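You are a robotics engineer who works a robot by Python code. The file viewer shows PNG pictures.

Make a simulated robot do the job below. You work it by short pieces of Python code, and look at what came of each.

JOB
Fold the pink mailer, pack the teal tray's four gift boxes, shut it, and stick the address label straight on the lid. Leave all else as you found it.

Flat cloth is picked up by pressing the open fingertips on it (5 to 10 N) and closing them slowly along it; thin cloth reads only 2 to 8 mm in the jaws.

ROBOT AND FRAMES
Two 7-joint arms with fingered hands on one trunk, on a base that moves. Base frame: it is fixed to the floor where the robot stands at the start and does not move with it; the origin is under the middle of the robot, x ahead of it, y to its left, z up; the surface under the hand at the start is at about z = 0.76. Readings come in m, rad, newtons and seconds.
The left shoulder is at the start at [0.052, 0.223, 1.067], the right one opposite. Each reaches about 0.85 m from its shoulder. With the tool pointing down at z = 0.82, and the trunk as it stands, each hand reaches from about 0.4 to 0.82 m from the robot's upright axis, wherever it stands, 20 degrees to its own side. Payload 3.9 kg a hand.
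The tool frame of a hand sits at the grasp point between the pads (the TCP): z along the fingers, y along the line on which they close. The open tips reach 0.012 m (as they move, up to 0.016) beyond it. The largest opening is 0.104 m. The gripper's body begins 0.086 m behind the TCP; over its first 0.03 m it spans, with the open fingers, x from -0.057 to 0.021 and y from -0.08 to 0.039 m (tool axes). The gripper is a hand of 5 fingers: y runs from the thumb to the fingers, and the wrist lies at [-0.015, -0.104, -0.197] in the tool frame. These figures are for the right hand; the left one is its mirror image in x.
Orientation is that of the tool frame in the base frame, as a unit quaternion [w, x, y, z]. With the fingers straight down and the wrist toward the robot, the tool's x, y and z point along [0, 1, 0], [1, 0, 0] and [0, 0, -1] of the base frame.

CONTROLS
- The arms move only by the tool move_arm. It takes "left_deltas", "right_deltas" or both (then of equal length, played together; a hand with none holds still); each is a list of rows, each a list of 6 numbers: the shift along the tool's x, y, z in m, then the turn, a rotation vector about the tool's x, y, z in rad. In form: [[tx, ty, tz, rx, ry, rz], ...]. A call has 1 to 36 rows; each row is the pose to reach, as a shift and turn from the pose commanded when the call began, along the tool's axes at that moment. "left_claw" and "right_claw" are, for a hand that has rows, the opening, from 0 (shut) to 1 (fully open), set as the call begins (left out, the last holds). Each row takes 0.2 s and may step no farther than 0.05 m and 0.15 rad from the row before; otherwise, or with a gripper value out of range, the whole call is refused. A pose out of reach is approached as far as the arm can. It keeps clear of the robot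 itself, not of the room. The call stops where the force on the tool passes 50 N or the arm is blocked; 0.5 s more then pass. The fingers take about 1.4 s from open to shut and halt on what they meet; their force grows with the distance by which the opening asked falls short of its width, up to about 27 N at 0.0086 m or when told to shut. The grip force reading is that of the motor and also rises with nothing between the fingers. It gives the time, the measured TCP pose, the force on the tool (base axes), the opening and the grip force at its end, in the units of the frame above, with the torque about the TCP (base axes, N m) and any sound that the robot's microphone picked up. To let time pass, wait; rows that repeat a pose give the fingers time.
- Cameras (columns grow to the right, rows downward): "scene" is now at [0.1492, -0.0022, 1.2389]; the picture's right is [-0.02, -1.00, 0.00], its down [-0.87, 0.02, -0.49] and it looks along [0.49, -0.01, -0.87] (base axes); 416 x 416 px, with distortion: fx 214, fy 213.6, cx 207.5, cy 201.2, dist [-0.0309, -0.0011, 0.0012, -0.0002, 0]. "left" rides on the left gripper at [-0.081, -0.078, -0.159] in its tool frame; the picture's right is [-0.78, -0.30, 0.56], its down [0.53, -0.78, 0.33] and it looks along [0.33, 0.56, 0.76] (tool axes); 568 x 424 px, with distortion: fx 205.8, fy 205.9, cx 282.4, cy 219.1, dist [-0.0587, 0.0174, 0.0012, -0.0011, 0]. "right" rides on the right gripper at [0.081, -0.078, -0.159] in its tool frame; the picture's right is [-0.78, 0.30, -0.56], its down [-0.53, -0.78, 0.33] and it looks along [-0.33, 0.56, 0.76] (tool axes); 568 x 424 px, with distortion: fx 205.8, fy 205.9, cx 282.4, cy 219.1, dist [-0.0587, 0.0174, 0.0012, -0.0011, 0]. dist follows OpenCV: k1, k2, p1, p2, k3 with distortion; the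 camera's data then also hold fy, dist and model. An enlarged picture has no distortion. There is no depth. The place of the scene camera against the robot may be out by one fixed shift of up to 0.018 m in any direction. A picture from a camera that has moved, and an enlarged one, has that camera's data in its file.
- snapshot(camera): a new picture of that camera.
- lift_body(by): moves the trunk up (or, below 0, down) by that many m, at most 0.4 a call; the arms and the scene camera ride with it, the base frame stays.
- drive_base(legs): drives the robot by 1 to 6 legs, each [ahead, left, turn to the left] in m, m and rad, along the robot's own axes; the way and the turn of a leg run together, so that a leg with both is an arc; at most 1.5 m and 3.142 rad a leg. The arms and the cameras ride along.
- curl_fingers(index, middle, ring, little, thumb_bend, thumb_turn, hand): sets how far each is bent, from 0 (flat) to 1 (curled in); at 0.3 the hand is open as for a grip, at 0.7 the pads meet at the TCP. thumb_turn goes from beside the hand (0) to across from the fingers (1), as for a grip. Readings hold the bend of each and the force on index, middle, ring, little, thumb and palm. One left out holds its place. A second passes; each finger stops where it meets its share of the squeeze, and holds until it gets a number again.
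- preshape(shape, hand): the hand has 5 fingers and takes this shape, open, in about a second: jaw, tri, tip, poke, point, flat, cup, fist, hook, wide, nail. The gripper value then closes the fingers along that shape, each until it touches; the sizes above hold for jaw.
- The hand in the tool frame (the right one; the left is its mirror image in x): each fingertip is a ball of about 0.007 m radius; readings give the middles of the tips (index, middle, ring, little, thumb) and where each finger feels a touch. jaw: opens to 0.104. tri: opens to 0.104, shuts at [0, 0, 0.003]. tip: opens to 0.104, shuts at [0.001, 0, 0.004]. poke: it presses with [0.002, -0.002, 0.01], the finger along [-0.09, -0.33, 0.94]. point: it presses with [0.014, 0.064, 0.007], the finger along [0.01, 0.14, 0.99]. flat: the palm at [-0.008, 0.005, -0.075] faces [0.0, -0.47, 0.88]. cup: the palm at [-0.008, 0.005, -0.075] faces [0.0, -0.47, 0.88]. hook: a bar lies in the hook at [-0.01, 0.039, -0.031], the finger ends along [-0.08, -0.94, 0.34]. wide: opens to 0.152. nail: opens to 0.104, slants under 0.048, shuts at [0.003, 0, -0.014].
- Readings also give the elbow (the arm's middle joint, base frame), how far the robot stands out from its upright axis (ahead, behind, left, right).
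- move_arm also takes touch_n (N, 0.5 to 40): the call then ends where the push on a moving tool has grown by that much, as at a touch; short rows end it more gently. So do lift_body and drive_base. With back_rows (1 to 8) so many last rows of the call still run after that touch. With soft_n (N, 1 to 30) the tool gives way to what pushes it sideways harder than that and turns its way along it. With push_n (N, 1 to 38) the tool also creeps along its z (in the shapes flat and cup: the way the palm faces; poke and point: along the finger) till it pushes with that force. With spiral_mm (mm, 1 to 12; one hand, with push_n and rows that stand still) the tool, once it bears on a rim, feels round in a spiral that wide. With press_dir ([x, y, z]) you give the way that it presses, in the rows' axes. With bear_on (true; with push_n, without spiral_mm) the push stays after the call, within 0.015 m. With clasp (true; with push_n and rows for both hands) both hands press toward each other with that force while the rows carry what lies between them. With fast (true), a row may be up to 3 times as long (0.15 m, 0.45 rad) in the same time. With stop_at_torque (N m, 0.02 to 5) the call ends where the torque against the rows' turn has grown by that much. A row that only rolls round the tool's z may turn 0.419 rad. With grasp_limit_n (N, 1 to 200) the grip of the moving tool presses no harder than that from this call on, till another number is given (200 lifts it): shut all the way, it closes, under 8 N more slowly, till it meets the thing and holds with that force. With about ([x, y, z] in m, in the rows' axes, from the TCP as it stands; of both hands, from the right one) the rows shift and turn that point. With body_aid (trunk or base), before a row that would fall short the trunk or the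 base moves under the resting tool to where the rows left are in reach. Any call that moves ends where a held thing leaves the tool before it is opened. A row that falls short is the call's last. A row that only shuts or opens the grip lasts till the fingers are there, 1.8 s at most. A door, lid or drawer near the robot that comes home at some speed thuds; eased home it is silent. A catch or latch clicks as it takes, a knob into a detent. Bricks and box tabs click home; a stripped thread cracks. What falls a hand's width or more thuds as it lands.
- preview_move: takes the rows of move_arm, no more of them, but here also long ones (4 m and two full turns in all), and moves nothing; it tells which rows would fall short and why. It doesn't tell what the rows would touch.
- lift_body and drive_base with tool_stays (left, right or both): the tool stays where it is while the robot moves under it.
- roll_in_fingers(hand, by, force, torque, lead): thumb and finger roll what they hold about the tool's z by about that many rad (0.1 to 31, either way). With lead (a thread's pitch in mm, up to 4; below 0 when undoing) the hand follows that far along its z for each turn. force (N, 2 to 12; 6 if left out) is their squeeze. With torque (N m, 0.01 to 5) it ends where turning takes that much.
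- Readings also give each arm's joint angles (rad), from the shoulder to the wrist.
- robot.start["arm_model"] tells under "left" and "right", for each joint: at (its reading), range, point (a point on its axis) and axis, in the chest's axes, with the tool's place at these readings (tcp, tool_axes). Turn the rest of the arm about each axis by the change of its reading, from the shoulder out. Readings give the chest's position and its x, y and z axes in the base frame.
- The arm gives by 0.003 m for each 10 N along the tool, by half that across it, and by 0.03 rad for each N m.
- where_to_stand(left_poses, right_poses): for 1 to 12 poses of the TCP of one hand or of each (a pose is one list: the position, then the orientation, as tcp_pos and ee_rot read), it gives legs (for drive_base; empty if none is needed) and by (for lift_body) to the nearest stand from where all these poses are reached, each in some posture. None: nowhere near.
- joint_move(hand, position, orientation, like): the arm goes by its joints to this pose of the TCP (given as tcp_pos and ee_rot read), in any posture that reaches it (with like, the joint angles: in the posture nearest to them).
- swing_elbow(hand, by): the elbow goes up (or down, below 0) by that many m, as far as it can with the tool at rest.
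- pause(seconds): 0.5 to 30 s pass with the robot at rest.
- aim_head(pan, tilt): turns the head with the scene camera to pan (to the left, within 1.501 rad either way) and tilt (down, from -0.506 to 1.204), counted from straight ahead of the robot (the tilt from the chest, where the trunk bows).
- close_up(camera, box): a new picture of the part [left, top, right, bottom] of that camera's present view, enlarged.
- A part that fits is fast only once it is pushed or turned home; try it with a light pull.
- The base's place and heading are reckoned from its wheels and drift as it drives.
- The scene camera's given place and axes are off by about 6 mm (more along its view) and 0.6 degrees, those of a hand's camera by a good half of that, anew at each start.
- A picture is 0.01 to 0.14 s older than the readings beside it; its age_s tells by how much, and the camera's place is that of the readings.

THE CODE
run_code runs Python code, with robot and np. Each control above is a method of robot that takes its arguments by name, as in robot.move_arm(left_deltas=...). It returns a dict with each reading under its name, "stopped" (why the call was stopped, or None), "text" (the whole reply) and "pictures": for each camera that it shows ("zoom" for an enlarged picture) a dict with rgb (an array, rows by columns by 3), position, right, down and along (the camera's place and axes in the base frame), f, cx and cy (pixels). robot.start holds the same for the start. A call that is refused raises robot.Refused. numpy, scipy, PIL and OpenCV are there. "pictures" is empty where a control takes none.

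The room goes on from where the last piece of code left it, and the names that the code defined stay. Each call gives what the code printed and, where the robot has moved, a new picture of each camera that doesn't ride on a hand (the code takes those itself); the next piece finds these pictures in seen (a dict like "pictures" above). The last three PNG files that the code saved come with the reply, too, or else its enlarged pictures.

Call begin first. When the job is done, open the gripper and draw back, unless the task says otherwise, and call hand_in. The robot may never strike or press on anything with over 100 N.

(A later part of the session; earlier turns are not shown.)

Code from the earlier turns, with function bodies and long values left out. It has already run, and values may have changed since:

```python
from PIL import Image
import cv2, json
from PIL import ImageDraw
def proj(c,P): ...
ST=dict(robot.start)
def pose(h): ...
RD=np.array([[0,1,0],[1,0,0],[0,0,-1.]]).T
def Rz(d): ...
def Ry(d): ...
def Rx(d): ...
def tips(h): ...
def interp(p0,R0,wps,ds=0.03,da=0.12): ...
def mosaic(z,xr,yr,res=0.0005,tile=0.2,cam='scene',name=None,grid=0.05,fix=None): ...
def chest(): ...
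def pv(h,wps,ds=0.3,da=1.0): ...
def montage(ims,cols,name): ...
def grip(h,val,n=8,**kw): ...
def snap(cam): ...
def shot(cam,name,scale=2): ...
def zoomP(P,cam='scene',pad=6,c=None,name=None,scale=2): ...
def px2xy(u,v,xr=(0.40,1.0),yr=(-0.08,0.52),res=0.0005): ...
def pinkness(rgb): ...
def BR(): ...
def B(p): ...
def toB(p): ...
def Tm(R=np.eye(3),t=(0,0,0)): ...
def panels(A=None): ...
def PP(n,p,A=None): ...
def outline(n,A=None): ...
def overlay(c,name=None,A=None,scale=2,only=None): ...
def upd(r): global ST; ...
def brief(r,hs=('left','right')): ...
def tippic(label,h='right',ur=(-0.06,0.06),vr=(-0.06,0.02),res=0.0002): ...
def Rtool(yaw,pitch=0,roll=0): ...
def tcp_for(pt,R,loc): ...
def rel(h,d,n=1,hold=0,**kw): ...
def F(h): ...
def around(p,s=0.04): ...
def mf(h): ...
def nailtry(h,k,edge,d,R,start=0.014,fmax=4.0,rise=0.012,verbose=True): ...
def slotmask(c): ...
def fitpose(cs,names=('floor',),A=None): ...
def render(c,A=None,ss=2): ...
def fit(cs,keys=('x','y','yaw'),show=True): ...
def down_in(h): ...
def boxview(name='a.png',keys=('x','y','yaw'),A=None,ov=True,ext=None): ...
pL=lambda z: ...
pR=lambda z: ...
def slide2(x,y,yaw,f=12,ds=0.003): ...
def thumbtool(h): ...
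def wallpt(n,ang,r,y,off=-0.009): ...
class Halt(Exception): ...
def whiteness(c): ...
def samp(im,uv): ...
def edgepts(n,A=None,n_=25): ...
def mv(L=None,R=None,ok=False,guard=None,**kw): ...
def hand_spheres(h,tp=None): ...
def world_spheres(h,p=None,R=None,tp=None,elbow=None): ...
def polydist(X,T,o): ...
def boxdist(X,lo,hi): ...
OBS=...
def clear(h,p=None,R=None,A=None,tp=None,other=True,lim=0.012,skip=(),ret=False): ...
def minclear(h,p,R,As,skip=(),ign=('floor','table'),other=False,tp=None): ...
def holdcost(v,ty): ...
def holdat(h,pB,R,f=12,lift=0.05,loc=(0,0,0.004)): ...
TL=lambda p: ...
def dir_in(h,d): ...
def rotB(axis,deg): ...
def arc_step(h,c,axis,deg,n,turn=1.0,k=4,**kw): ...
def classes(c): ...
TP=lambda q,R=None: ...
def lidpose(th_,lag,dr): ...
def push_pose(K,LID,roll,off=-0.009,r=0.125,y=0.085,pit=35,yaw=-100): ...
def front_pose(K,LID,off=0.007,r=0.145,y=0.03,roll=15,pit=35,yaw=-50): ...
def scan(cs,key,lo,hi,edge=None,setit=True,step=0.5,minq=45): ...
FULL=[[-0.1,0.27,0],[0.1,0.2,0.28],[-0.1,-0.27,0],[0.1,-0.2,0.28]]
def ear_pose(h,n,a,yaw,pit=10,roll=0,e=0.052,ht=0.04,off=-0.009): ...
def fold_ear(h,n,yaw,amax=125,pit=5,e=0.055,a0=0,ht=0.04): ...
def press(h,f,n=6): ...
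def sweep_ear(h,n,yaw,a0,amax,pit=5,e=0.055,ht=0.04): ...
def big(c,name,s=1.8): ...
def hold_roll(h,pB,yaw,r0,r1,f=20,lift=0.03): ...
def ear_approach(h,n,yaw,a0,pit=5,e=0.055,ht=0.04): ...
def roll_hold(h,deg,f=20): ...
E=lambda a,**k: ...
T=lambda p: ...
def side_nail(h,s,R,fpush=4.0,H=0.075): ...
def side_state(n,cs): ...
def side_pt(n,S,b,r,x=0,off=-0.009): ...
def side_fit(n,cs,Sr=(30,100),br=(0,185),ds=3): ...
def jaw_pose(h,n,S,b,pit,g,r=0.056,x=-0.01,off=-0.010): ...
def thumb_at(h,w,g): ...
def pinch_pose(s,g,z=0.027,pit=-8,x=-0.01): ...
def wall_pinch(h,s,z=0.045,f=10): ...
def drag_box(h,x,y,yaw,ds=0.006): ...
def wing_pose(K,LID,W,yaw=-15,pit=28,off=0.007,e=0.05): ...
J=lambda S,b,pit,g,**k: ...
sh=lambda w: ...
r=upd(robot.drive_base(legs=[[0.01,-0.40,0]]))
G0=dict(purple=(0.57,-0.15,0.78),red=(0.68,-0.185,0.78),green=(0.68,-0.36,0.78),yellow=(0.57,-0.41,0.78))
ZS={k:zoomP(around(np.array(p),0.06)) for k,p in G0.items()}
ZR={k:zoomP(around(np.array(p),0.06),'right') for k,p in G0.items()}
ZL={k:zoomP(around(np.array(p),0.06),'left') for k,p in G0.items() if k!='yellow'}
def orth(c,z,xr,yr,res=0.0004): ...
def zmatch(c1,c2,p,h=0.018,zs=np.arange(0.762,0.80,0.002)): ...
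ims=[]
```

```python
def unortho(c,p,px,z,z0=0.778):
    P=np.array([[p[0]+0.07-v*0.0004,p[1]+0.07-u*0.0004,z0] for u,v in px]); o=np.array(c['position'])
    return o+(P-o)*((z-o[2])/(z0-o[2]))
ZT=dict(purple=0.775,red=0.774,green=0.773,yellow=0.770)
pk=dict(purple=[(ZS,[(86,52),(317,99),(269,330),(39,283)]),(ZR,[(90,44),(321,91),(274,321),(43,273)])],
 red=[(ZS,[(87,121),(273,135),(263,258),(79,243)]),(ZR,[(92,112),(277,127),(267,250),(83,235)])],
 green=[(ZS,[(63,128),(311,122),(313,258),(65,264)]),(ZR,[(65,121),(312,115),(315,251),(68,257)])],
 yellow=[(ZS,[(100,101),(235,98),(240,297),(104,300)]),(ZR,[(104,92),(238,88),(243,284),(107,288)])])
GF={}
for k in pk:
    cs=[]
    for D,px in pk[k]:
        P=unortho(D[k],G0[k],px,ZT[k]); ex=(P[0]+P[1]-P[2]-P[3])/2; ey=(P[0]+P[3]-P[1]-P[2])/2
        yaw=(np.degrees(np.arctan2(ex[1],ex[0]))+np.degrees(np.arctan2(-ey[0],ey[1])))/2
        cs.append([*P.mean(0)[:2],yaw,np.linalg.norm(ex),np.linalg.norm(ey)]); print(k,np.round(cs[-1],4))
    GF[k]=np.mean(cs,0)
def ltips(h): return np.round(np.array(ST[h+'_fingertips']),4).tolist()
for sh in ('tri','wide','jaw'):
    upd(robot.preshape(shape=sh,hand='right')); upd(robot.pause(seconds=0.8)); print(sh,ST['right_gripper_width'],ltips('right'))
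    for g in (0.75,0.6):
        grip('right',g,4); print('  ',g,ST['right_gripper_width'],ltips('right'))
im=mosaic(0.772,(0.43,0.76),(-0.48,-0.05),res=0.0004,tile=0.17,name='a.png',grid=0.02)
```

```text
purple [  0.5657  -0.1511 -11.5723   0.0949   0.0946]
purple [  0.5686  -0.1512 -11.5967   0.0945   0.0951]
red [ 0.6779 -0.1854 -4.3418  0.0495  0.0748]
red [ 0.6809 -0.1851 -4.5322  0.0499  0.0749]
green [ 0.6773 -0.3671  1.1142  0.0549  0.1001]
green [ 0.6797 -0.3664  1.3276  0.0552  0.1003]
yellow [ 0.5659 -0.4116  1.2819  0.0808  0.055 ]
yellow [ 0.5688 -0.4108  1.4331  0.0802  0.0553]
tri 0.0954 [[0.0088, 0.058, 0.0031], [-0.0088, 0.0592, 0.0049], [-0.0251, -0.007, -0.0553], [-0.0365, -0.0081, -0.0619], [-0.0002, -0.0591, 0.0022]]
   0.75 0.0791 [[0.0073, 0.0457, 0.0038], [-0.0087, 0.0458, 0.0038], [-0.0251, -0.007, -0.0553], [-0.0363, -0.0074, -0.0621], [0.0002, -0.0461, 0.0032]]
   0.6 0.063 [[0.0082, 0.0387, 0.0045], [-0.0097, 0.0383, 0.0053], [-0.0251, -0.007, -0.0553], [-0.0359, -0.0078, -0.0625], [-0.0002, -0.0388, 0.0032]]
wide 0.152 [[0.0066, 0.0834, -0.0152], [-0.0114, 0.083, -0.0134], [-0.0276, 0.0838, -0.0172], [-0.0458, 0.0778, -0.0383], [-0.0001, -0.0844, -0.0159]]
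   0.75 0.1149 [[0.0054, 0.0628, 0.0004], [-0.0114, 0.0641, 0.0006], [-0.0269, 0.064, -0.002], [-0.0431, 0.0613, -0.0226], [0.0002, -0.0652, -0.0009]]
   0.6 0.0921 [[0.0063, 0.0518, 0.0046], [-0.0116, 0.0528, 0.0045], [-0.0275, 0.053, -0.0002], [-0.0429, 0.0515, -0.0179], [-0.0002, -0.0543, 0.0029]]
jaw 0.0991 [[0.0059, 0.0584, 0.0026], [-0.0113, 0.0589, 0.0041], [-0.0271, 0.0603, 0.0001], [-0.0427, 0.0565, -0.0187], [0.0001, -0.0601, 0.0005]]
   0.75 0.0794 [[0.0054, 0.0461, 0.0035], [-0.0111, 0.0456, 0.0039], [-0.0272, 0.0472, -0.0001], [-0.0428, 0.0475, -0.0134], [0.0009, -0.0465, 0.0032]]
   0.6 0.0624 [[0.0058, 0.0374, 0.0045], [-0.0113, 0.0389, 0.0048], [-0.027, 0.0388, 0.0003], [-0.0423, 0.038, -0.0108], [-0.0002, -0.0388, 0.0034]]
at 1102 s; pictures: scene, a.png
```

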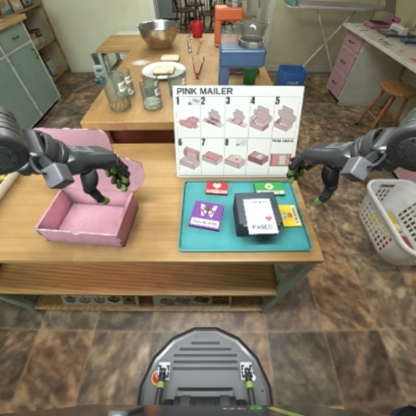

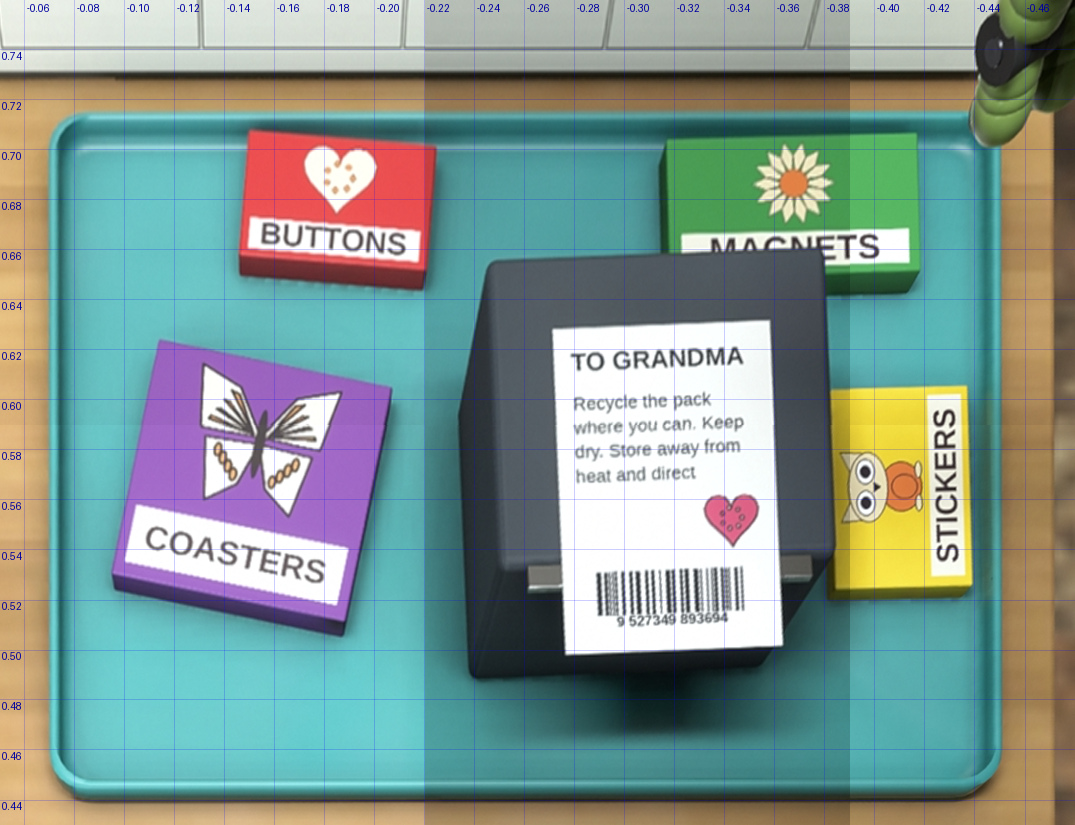

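```python
pl,Rl=pose('left'); print(pl)
wl=[(np.array([0.45,0.20,0.98]),Rl),(np.array([0.42,0.36,0.98]),Rtool(-10,0))]
for w in wl: clear('left',*w,lim=0.04)
clear('left',wl[1][0]+[0.03,0.09,0],wl[1][1],lim=0.04)
pv('left',wl)
```

```text
[0.4878 0.0521 0.9706]
left reach 0.338 []
left reach 0.395 []
left reach 0.486 []
left every row is in reach
at 1102 s; pictures: scene
```

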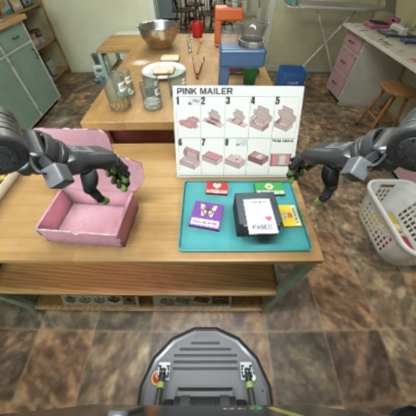

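```python
mv(L=wl,ds=0.025,da=0.08)
r=upd(robot.drive_base(legs=[[0.03,0.09,-0.007]])); print(r['stopped'],ST['robot x, y, heading'],ST['stands out'])
cb=zoomP(B(FULL)); fit([cb]); overlay(cb,'a.png')
def relocate(k,cam='scene',c0=None,h=0.02,s=0.012):
    p=np.r_[GF0[k][:2],ZT[k]]; c=zoomP(around(p,0.06),cam); c0=c0 or ZS[k]
    a=orth(c0,p[2],(p[0]-h,p[0]+h),(p[1]-h,p[1]+h)).astype(np.float32).mean(2)
    b=orth(c,p[2],(p[0]-h-s,p[0]+h+s),(p[1]-h-s,p[1]+h+s)).astype(np.float32).mean(2)
    m=cv2.matchTemplate(b,a,cv2.TM_CCOEFF_NORMED); i,j=np.unravel_index(m.argmax(),m.shape); n=round(s/0.0004)
    d=np.array([-(i-n)*0.0004,-(j-n)*0.0004]); print(k,cam,'q %.2f'%m.max(),np.round(d*1000,1)); return d
GF0={k:v.copy() for k,v in GF.items()}
for k in GF: relocate(k)
```

```text
left [0.4175 0.3605 0.9796] F [0.2, 0.3, -0.1] w 0.0315 ff [0.0, 0.0, 0.0, 0.1, 0.1, 0.0]
None [0.1018, -0.0543, -0.006] [0.5, 0.387, 0.603, 0.556]
fit {'x': 0.5406, 'y': 0.1977, 'yaw': -4.2999} cost 600
purple scene q 0.99 [ 0.  -0.8]
red scene q 1.00 [ 0.  -0.8]
green scene q 0.94 [-0.4 -1.2]
yellow scene q 0.74 [-0.8 -1.2]
at 1108 s; pictures: scene, a.png
```

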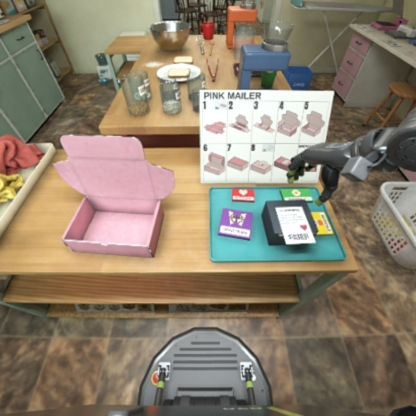

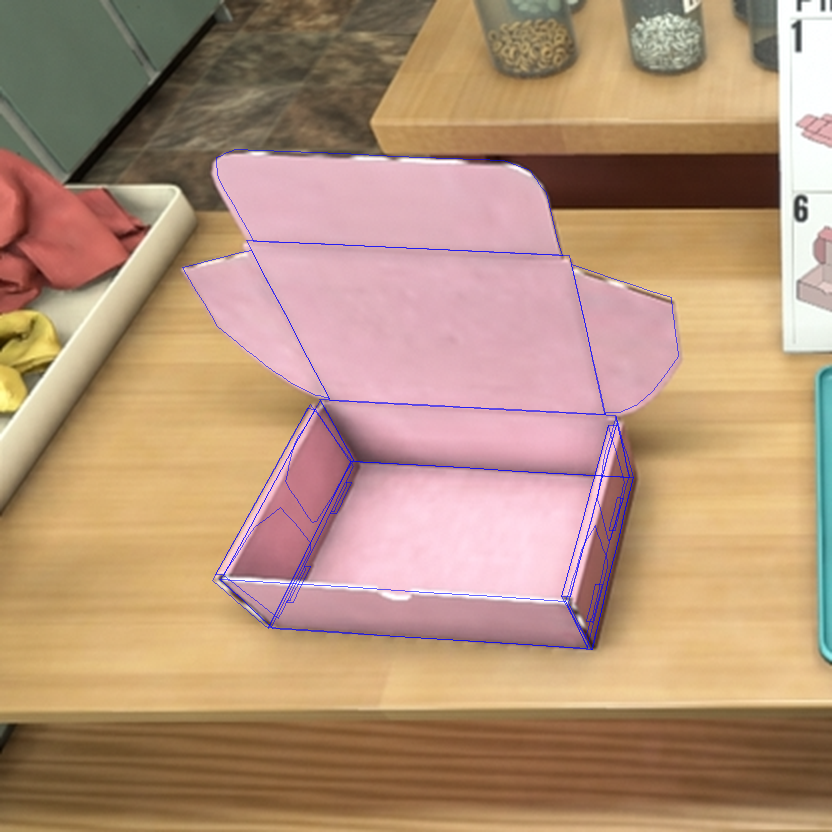

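```python
for k in GF: GF[k][1]=GF0[k][1]-0.001
OBS['tray']=([0.44,-0.452,0.75],[0.716,-0.07,0.763]); OBS['disp']=([0.49,-0.36,0.76],[0.602,-0.235,0.846]); OBS['label']=([0.46,-0.34,0.84],[0.58,-0.255,0.848])
OBS['rimB']=([0.708,-0.452,0.75],[0.716,-0.07,0.773]); OBS['rimR']=([0.44,-0.452,0.75],[0.716,-0.444,0.773]); OBS['rimL']=([0.44,-0.078,0.75],[0.716,-0.07,0.773])
def Rw(yaw,pitch=0,roll=0): return Rz(yaw)@Ry(-pitch)@Rx(roll)@RD
upd(robot.preshape(shape='wide',hand='right')); grip('right',0.74,4)
k='purple'; Rg=Rw(GF[k][2]); pg=tcp_for(np.r_[GF[k][:2],0.776],Rg,np.array([-0.003,0,0]))
pr,Rr=pose('right')
w=[(np.array([0.53,-0.25,0.95]),Rw(10)),(pg+[0,0,0.13],Rg),(pg+[0,0,0.035],Rg)]
for x in w+[(pg,Rg)]: clear('right',*x,lim=0.02)
pv('right',w)
mv(R=w,ds=0.02,da=0.08,hold=2)
def gshow(k,name='a.png',h='right',z=None):
    g=GF[k]; z=z or ZT[k]; c=zoomP(around(np.r_[g[:2],z+0.01],0.075),h); s=1.6
    I=Image.fromarray(c['rgb']).resize((int(c['rgb'].shape[1]*s),int(c['rgb'].shape[0]*s)),Image.LANCZOS); d=ImageDraw.Draw(I)
    P=np.array([np.r_[g[:2],z]+Rz(g[2])@np.array([a*g[3]/2,b*g[4]/2,0]) for a,b in((1,1),(1,-1),(-1,-1),(-1,1),(1,1))])
    d.line([tuple(u) for u in (proj(c,P)+0.5)*s],fill=(0,255,255))
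    for t in tips(h):
        for q,col in ((t,(255,0,0)),(np.r_[t[:2],z],(255,255,0))):
            u=(proj(c,[q])[0]+0.5)*s; d.ellipse([u[0]-3,u[1]-3,u[0]+3,u[1]+3],outline=col)
    I.save(name)
gshow(k); print(np.round(tips('right'),4))
```

```text
right reach 0.305 []
right reach 0.366 []
right reach 0.389 []
right reach 0.403 [(5, 'tray', 'tip1'), (8, 'table', 'tip1')]
right every row is in reach
  right [ 0.5688 -0.1492  0.8099] F [-0.9, -0.5, 0.9] w 0.1138 ff [0.0, 0.1, 0.0, 0.0, 0.0, 0.1]
[[ 0.6324 -0.1562  0.81  ]
 [ 0.6286 -0.1728  0.8091]
 [ 0.6267 -0.1884  0.813 ]
 [ 0.6203 -0.2039  0.8313]
 [ 0.5063 -0.136   0.8108]]
at 1115 s; pictures: scene, a.png
```

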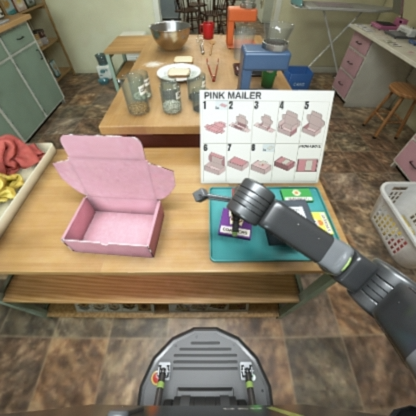

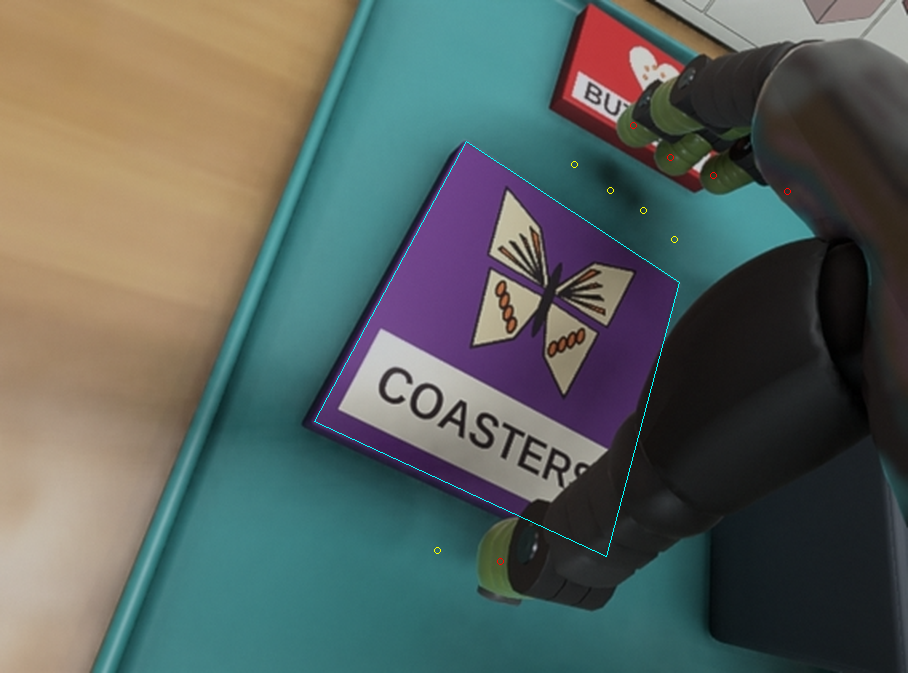

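```python
grip('right',0.695,3)
r=mv(R=[(pg+[0,0,0.008],Rg)],ds=0.006,guard=4)
r=mv(R=[(pg+[0,0,-0.008],Rg)],ds=0.002,touch_n=2,ok=True); print(r['stopped']); print(np.round(tips('right'),4))
r=upd(robot.move_arm(right_deltas=[[0]*6]*10,right_claw=0.5,grasp_limit_n=8,push_n=2)); brief(r,['right']); print(r['stopped'],ST['right_gripper_force']); print(np.round(tips('right'),4))
gshow('purple')
```

```text
right [ 0.5668 -0.1491  0.7839] F [-0.3, -1.1, 0.6] w 0.105 ff [0.1, 0.0, 0.0, 0.1, 0.0, 0.0]
stopped in row 7 (right hand): the force on the tool changed by as much as was asked; the commanded pose now lies on the row's line, as far along as the tool got
  right [ 0.5672 -0.1493  0.7753] F [0.2, -0.2, 1.5] w 0.1039 ff [0.1, 1.1, 0.0, 0.1, 0.0, 0.0]
stopped in row 7 (right hand): the force on the tool changed by as much as was asked; the commanded pose now lies on the row's line, as far along as the tool got
[[ 0.6233 -0.1546  0.7712]
 [ 0.623  -0.172   0.7708]
 [ 0.6205 -0.1881  0.7755]
 [ 0.6153 -0.2036  0.7954]
 [ 0.5085 -0.1374  0.7744]]
  right [ 0.5669 -0.1495  0.7754] F [1.0, 0.3, 2.0] w 0.0956 ff [4.5, 2.5, 2.2, 0.1, 7.3, 0.1]
None 8.4
[[ 0.623  -0.1548  0.7713]
 [ 0.6171 -0.1713  0.7721]
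 [ 0.6139 -0.1862  0.7761]
 [ 0.6045 -0.2004  0.7893]
 [ 0.5161 -0.1378  0.7721]]
at 1122 s; pictures: scene, a.png
```

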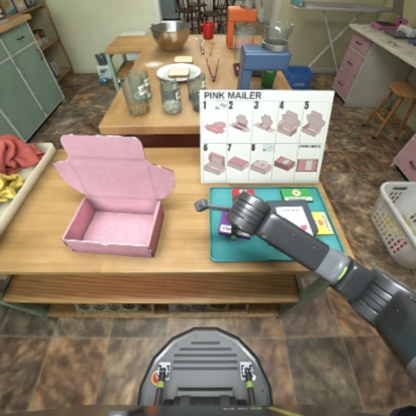

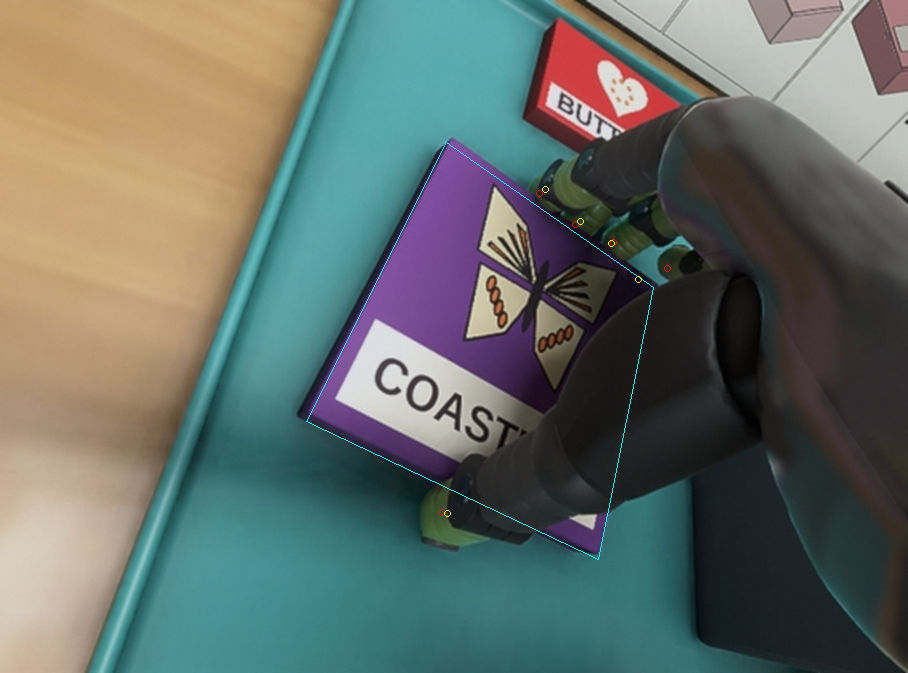

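```python
p,R=pose('right'); HOLD=dict(loc=R.T@(np.r_[GF['purple'][:2],ZT['purple']]-p))
r=mv(R=[(p+[0,0,0.025],Rg)],ds=0.004,hold=3); print(ST['right_mean force'])
def hshow(k,name='a.png',h='right'):
    g=GF[k]; p,R=pose(h); ctr=p+R@HOLD['loc']; c=zoomP(around(ctr,0.075),h); s=1.6
    I=Image.fromarray(c['rgb']).resize((int(c['rgb'].shape[1]*s),int(c['rgb'].shape[0]*s)),Image.LANCZOS); d=ImageDraw.Draw(I)
    M=R@Rg.T@Rz(g[2])
    P=np.array([ctr+M@np.array([a*g[3]/2,b*g[4]/2,0]) for a,b in((1,1),(1,-1),(-1,-1),(-1,1),(1,1))])
    d.line([tuple(u) for u in (proj(c,P)+0.5)*s],fill=(0,255,255)); I.save(name)
hshow('purple')
```

```text
right [ 0.5679 -0.1485  0.8009] F [0.1, -0.8, -1.3] w 0.0951 ff [4.7, 0.9, 1.9, 0.0, 7.5, 0.1]
[-0.09, -0.07, -0.66]
at 1124 s; pictures: scene, a.png
```

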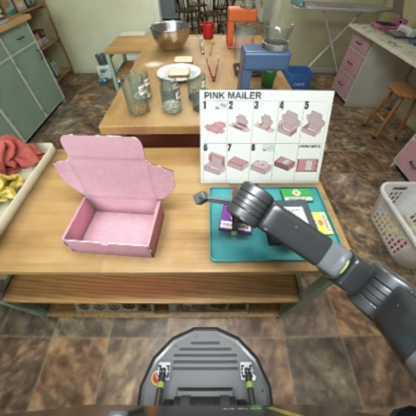

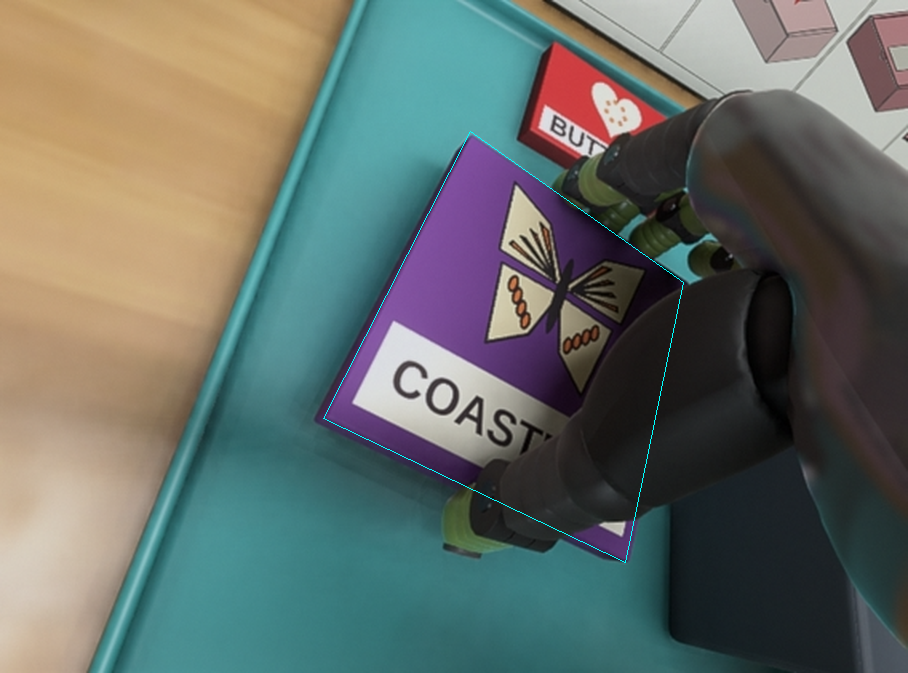

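```python
def place_pose(bx,by,ztop,yaw=90):
    Rp=Rtool(yaw); return tcp_for(B([bx,by,ztop]).reshape(3),Rp,HOLD['loc']),Rp
pp,Rp=place_pose(0.003,0.0,0.014); print(pp)
p,R=pose('right')
w=[(np.r_[p[:2],0.88],Rg),(np.array([0.53,-0.04,0.885]),Rw(45)),(np.array([0.525,0.10,0.885]),Rp),(np.r_[pp[:2],0.875],Rp)]
for x in interp(p,R,w,0.04,0.2)+[(pp+[0,0,0.04],Rp),(pp,Rp)]: clear('right',*x,lim=0.02)
pv('right',w+[(pp,Rp)])
```

```text
[0.541  0.1969 0.7764]
right reach 0.379 []
right reach 0.369 []
right reach 0.363 []
right reach 0.361 []
right reach 0.363 []
right reach 0.369 []
right reach 0.379 []
right reach 0.403 []
right reach 0.430 []
right reach 0.460 []
right reach 0.493 []
right reach 0.516 []
right reach 0.540 []
right reach 0.565 []
right reach 0.576 []
right reach 0.586 [(3, 'floor', 'tip0'), (5, 'table', 'tip0')]
right every row is in reach
at 1124 s; pictures: scene
```

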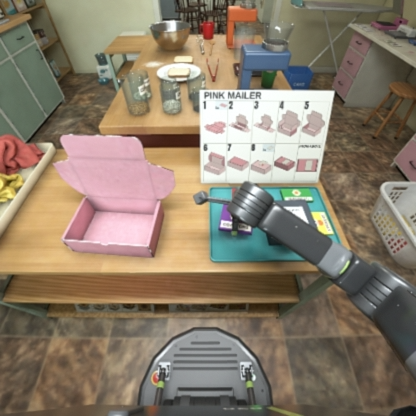

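```python
mv(R=w,ds=0.015,da=0.07,hold=1)
assert ST['right_gripper_width']>0.09
mv(R=[(pp+[0,0,0.012],Rp)],ds=0.008,guard=3)
r=mv(R=[(pp+[0,0,-0.006],Rp)],ds=0.002,touch_n=2,ok=True)
hshow('purple'); cb=zoomP(B(FULL)); overlay(cb,'b.png')
```

```text
right [0.5406 0.1957 0.8734] F [-0.1, 0.2, -1.2] w 0.0929 ff [4.2, 1.1, 1.3, 0.0, 7.0, 0.0]
  right [0.5418 0.1979 0.7886] F [0.0, 0.1, -0.4] w 0.0939 ff [6.2, 0.6, 0.8, 0.0, 8.1, 0.0]
stopped in row 10 (right hand): the force on the tool changed by as much as was asked; the commanded pose now lies on the row's line, as far along as the tool got
  right [0.5412 0.1958 0.775 ] F [-0.5, 0.2, 0.9] w 0.0938 ff [6.7, 0.6, 0.9, 0.0, 8.2, 0.0]
at 1140 s; pictures: scene, a.png, b.png
```

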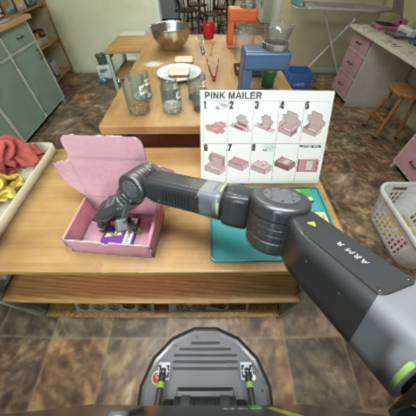

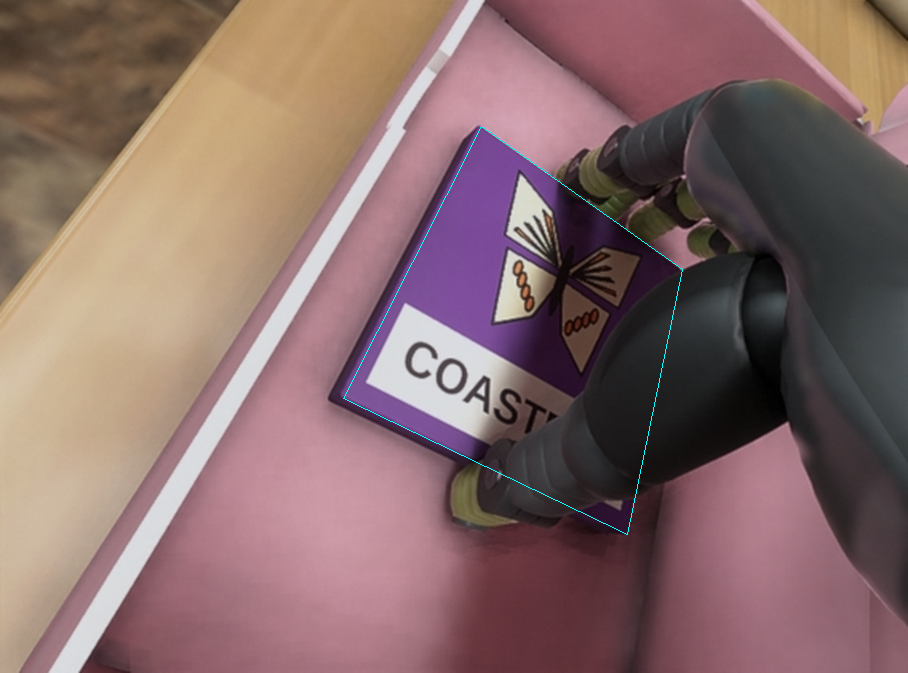

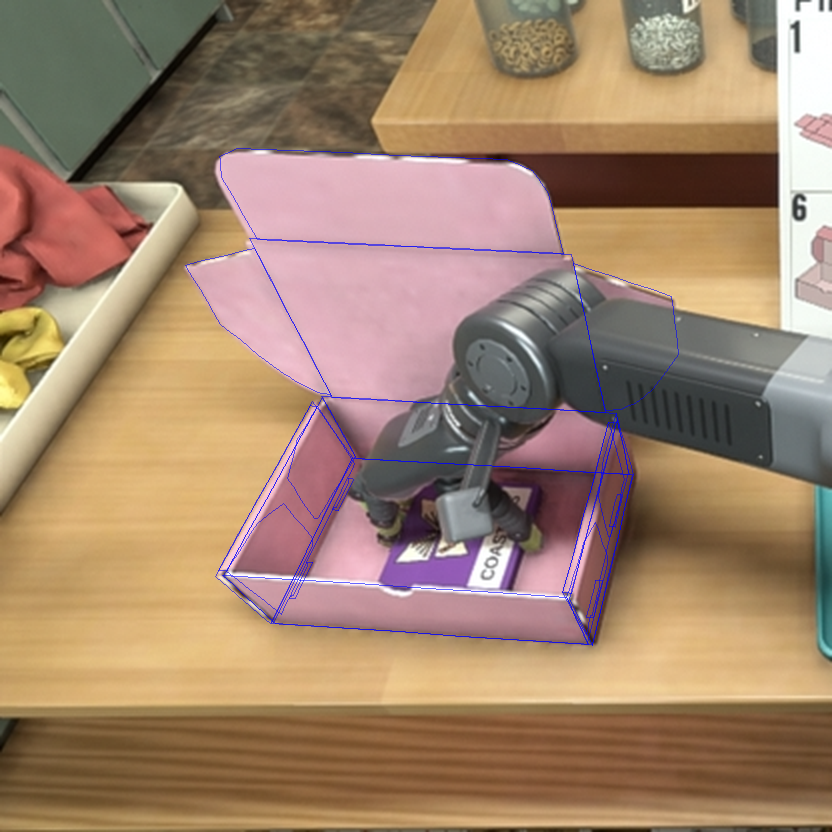

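```python
grip('right',0.72,5)
p,R=pose('right'); mv(R=[(p+[0,0,0.025],Rp)],ds=0.005,guard=4); mv(R=[(p+[0,0,0.105],Rp)],ds=0.015)
k='green'; Rg=Rw(90+GF[k][2]); pg=tcp_for(np.r_[GF[k][:2],0.775],Rg,np.array([-0.007,0,0]))
p,R=pose('right')
w=[(np.array([0.525,0.08,0.89]),Rp),(np.array([0.55,-0.06,0.90]),Rw(80)),(np.array([0.62,-0.22,0.91]),Rg),(pg+[-0.005,0,0.12],Rg),(pg+[0,0,0.035],Rg)]
for x in interp(p,R,w,0.06,0.2)+[(pg,Rg)]: clear('right',*x,lim=0.02)
pv('right',w+[(pg,Rg)])
```

```text
right [0.5408 0.1957 0.8007] F [-0.1, 0.8, 0.8] w 0.1106 ff [0.1, 0.0, 0.1, 0.0, 0.1, 0.0]
  right [0.541  0.1973 0.8787] F [-0.3, 0.2, -0.8] w 0.1106 ff [0.1, 0.0, 0.0, 0.1, 0.0, 0.1]
right reach 0.520 []
right reach 0.480 []
right reach 0.462 []
right reach 0.448 [(19, 'WR', 'tip3')]
right reach 0.438 []
right reach 0.458 []
right reach 0.484 []
right reach 0.516 []
right reach 0.539 []
right reach 0.566 []
right reach 0.596 []
right reach 0.604 []
right reach 0.614 []
right reach 0.623 [(3, 'tray', 'tip1'), (4, 'rimB', 'tip2'), (6, 'table', 'tip1'), (7, 'rimR', 'tip4')]
right every row is in reach
at 1146 s; pictures: scene
```

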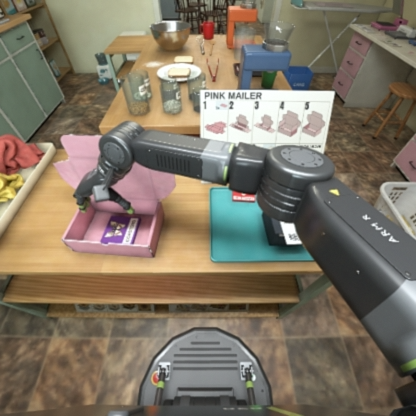

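```python
w[1]=(np.array([0.535,-0.06,0.90]),Rw(80))
mv(R=w,ds=0.02,da=0.08,hold=2,right_claw=0.74)
gshow('green'); print(np.round(tips('right'),4),ST['right_elbow'])
```

```text
right [ 0.6727 -0.3679  0.8094] F [0.0, 0.5, 0.4] w 0.1132 ff [0.0, 0.0, 0.0, 0.0, 0.0, 0.0]
[[ 0.6644 -0.3052  0.8099]
 [ 0.6825 -0.3043  0.8086]
 [ 0.6984 -0.3027  0.8109]
 [ 0.7143 -0.3056  0.8308]
 [ 0.6743 -0.431   0.8102]] [0.3906, -0.4508, 1.062]
at 1154 s; pictures: scene, a.png
```

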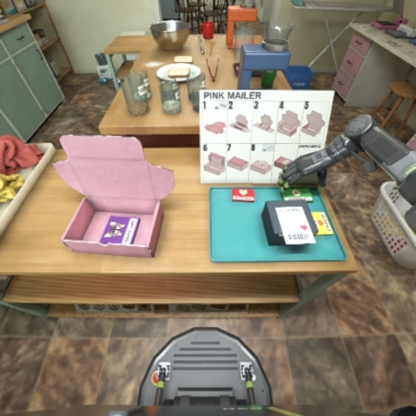

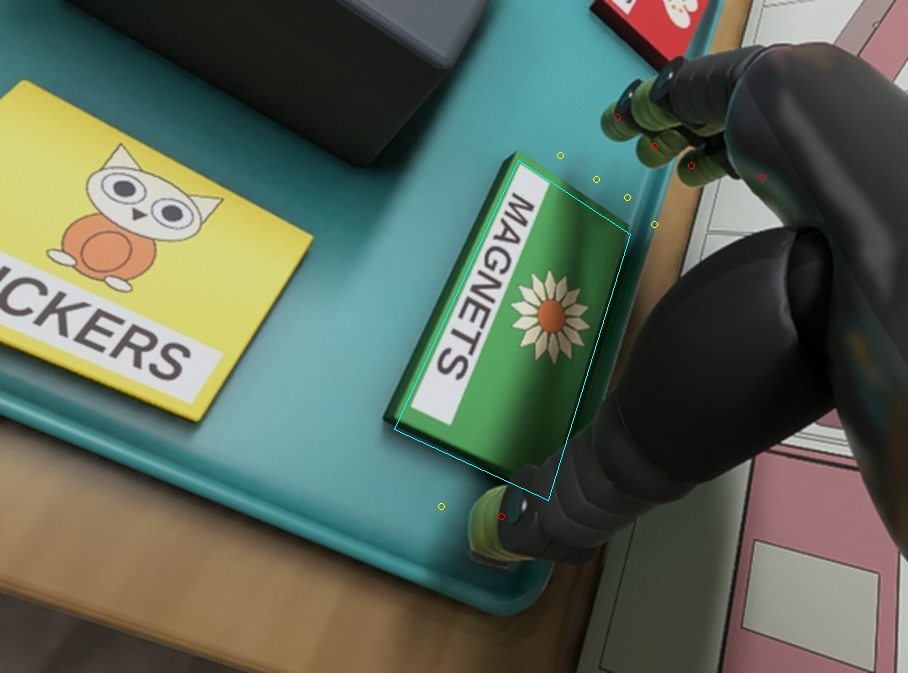

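```python
GF['green'][1]+=0.002; pg=tcp_for(np.r_[GF[k][:2],0.775],Rg,np.array([-0.006,0,0]))
def pick(k,g_open,g_close,f=8):
    global HOLD
    grip('right',g_open,3)
    mv(R=[(pg+[0,0,0.006],Rg)],ds=0.006,guard=4)
    r=mv(R=[(pg+[0,0,-0.008],Rg)],ds=0.002,touch_n=2,ok=True); print(np.round(tips('right'),4).tolist())
    r=upd(robot.move_arm(right_deltas=[[0]*6]*10,right_claw=g_close,grasp_limit_n=f,push_n=2)); brief(r,['right']); print(ST['right_gripper_force'],np.round(tips('right'),4).tolist())
    p,R=pose('right'); HOLD=dict(loc=R.T@(np.r_[GF[k][:2],ZT[k]]-p))
    r=mv(R=[(p+[0,0,0.022],Rg)],ds=0.004,hold=3); print(ST['right_mean force'])
    hshow(k)
pick('green',0.72,0.5)
```

```text
right [ 0.6737 -0.3651  0.7804] F [0.7, -0.1, 0.0] w 0.11 ff [0.1, 0.1, 0.0, 0.1, 0.1, 0.1]
stopped in row 6 (right hand): the force on the tool changed by as much as was asked; the commanded pose now lies on the row's line, as far along as the tool got
  right [ 0.6717 -0.3669  0.7745] F [-0.8, -0.5, 1.1] w 0.1091 ff [0.0, 1.1, 0.0, 0.1, 0.0, 0.0]
[[0.6641, -0.3058, 0.7741], [0.682, -0.3047, 0.7721], [0.6972, -0.3049, 0.7759], [0.7133, -0.306, 0.7958], [0.6735, -0.4292, 0.7744]]
  right [ 0.6715 -0.3669  0.7753] F [0.1, -1.0, 0.3] w 0.0898 ff [5.3, 4.4, 1.0, 0.0, 9.2, 0.0]
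7.4 [[0.6651, -0.3145, 0.7723], [0.6816, -0.3137, 0.7721], [0.6972, -0.3122, 0.7761], [0.7132, -0.3193, 0.7901], [0.6731, -0.4248, 0.7732]]
  right [ 0.6724 -0.3667  0.7962] F [-0.3, 1.2, -0.7] w 0.0935 ff [5.4, 2.7, 0.9, 0.0, 8.7, 0.0]
[0.01, -0.16, -0.34]
at 1163 s; pictures: scene, a.png
```

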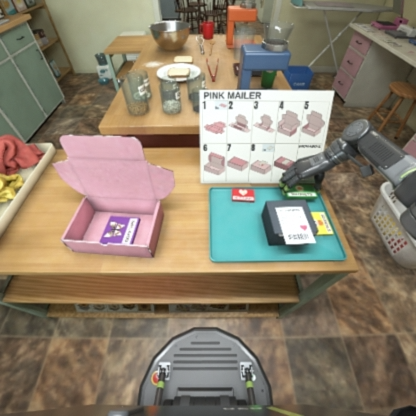

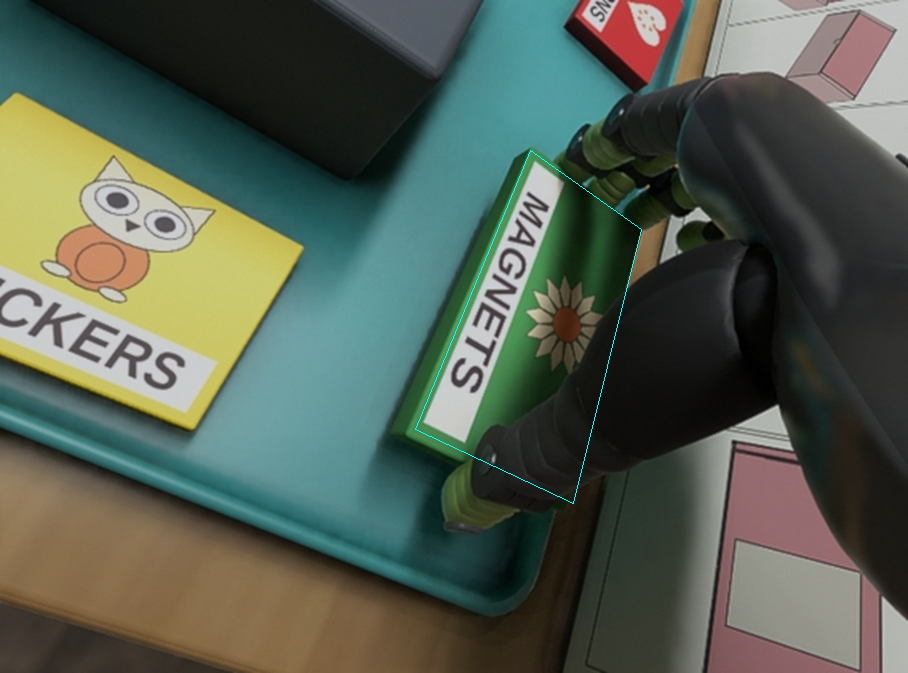

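```python
r=upd(robot.pause(seconds=2)); brief(r,['right'])
hshow('green'); p,R=pose('right'); zoomP(around(p,0.06),name='b.png')
```

```text
right [ 0.6724 -0.3666  0.7962] F [0.1, 0.2, -0.9] w 0.0933 ff [5.5, 2.7, 0.8, 0.0, 8.5, 0.0]
at 1165 s; pictures: scene, a.png, b.png
```

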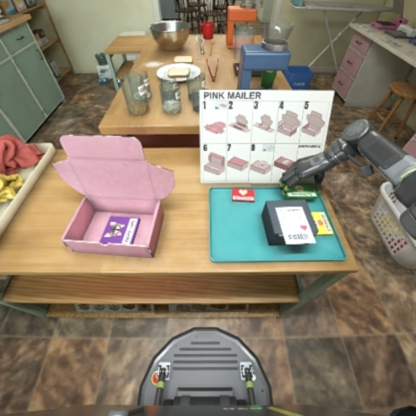

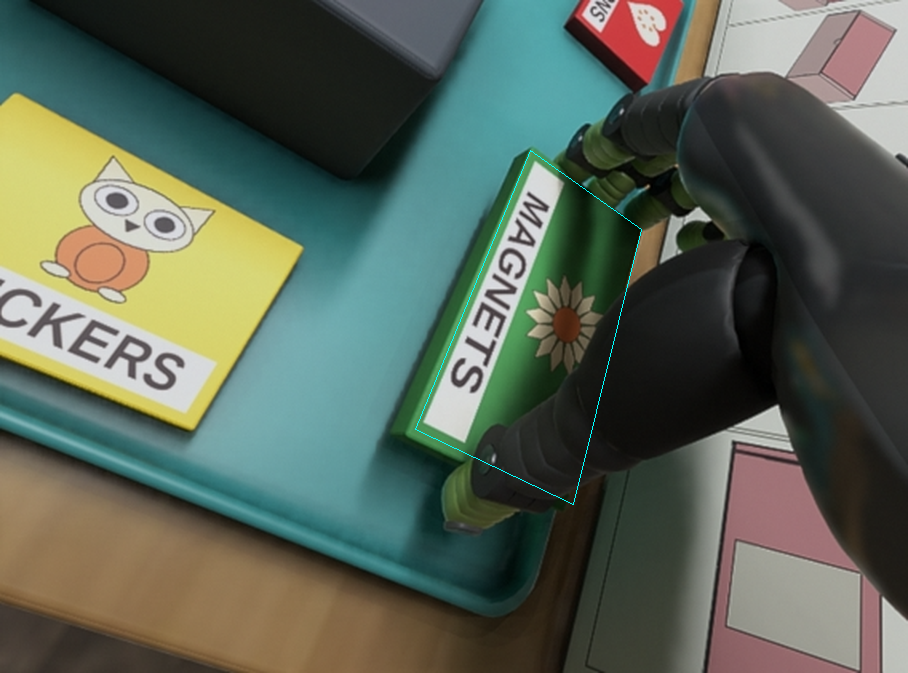

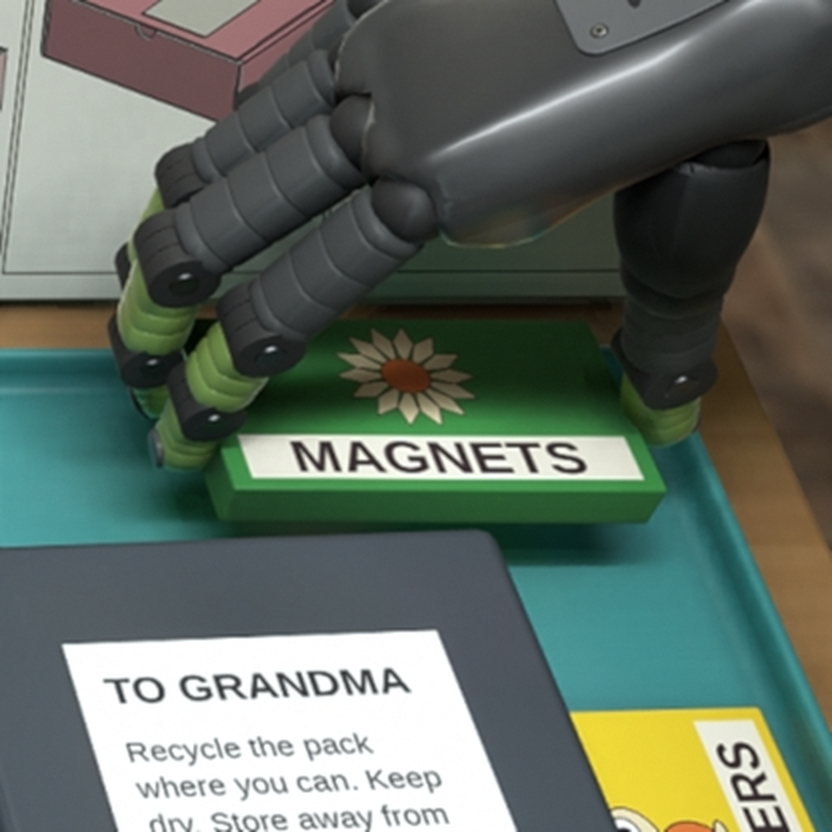

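```python
def deliver(k,via,bx,by,ztop,yaw=90,wmin=0.05):
    pp,Rp=place_pose(bx,by,ztop,yaw); p,R=pose('right')
    w=via+[(np.array([0.528,0.06,0.878]),Rp),(np.r_[pp[:2],0.875],Rp)]
    bad=[]
    for x in interp(p,R,w,0.04,0.2)+[(pp,Rp)]:
        o,re=clear('right',*x,lim=0.01,ret=True)
        o=[a for a in o if a[1] not in('floor','table','tray')]
        if o or re>0.635 or re<0.295: bad.append((np.round(x[0],3),o,round(re,3)))
    if bad: print(bad); raise Halt('clearance')
    mv(R=w,ds=0.013,da=0.06,hold=1)
    assert ST['right_gripper_width']>wmin and ST['right_finger forces'][4]>2
    mv(R=[(pp+[0,0,0.014],Rp)],ds=0.008,guard=3)
    r=mv(R=[(pp+[0,0,-0.006],Rp)],ds=0.002,touch_n=1.8,ok=True); print('expected z',pp[2])
    hshow(k)
deliver('green',[(np.array([0.668,-0.36,0.815]),Rg),(np.array([0.66,-0.19,0.82]),Rg),(np.array([0.55,-0.08,0.855]),Rw(85))],0.008,0.0,0.0135+0.011)
```

```text
right [0.5398 0.196  0.8751] F [-0.3, -0.4, -0.9] w 0.0959 ff [5.4, 2.2, 0.7, 0.0, 8.0, 0.1]
  right [0.5421 0.1978 0.8028] F [0.3, 0.2, -1.1] w 0.0965 ff [5.4, 2.3, 0.6, 0.0, 7.9, 0.0]
stopped in row 11 (right hand): the force on the tool changed by as much as was asked; the commanded pose now lies on the row's line, as far along as the tool got
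  right [0.5426 0.1976 0.7873] F [0.2, 0.5, 0.8] w 0.097 ff [5.6, 2.1, 0.6, 0.0, 8.2, 0.0]
expected z 0.788827907860626
at 1183 s; pictures: scene, a.png
```

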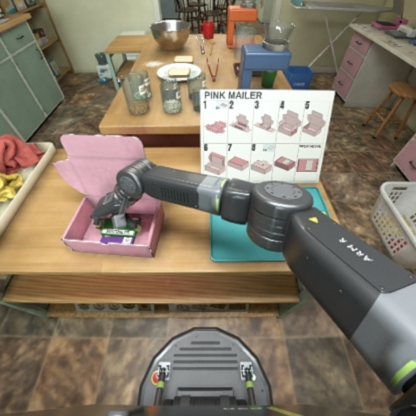

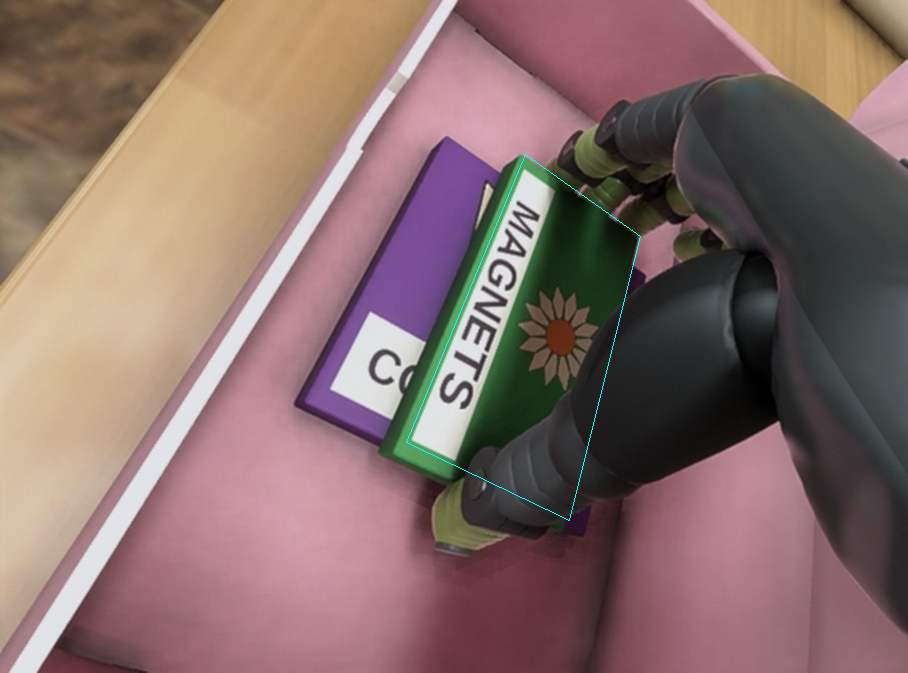

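```python
def release(g):
    grip('right',g,5); p,R=pose('right'); R=Rtool(90)
    mv(R=[(p+[0,0,0.02],R)],ds=0.005,guard=4); mv(R=[(np.r_[p[:2],0.88],R)],ds=0.015)
release(0.74)
k='yellow'; Rg=Rw(GF[k][2]); pg=tcp_for(np.r_[GF[k][:2],0.775],Rg,np.array([-0.001,0,0]))
p,R=pose('right')
w=[(np.array([0.525,0.06,0.89]),Rtool(90)),(np.array([0.53,-0.10,0.91]),Rw(55)),(np.array([0.56,-0.30,0.915]),Rw(15)),(pg+[0,0,0.13],Rg)]
for x in interp(p,R,w,0.06,0.2): clear('right',*x,lim=0.02)
mv(R=w,ds=0.022,da=0.09)
upd(robot.preshape(shape='tri',hand='right')); upd(robot.pause(seconds=0.8)); grip('right',0.92,3)
for x in [(pg+[0,0,0.035],Rg),(pg,Rg)]: clear('right',*x,lim=0.02)
mv(R=[(pg+[0,0,0.035],Rg)],ds=0.012,hold=2)
gshow(k); print(np.round(tips('right'),4))
cb=zoomP(B(FULL)); overlay(cb,'b.png')
```

```text
right [0.5418 0.1959 0.8068] F [0.3, 0.0, 0.4] w 0.1142 ff [0.1, 0.1, 0.0, 0.1, 0.1, 0.1]
  right [0.5402 0.1983 0.8814] F [0.2, -0.4, -0.5] w 0.1142 ff [0.0, 0.1, 0.0, 0.0, 0.1, 0.1]
right reach 0.528 []
right reach 0.497 []
right reach 0.468 []
right reach 0.429 []
right reach 0.394 []
right reach 0.366 []
right reach 0.352 []
right reach 0.343 []
right reach 0.341 []
right reach 0.345 []
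right reach 0.356 []
right reach 0.374 []
  right [ 0.5673 -0.4118  0.9052] F [-0.6, -0.2, 0.1] w 0.1143 ff [0.1, 0.1, 0.0, 0.1, 0.0, 0.0]
right reach 0.396 []
right reach 0.409 [(1, 'tray', 'tip1'), (4, 'table', 'tip1'), (18, 'rimR', 'tip1')]
  right [ 0.5658 -0.412   0.8099] F [0.3, -0.3, -0.4] w 0.0969 ff [0.1, 0.1, 0.0, 0.1, 0.0, 0.0]
[[ 0.6201 -0.4015  0.8059]
 [ 0.6206 -0.42    0.8054]
 [ 0.5596 -0.4366  0.8644]
 [ 0.5593 -0.4484  0.8719]
 [ 0.5096 -0.4133  0.8068]]
at 1200 s; pictures: scene, a.png, b.png
```

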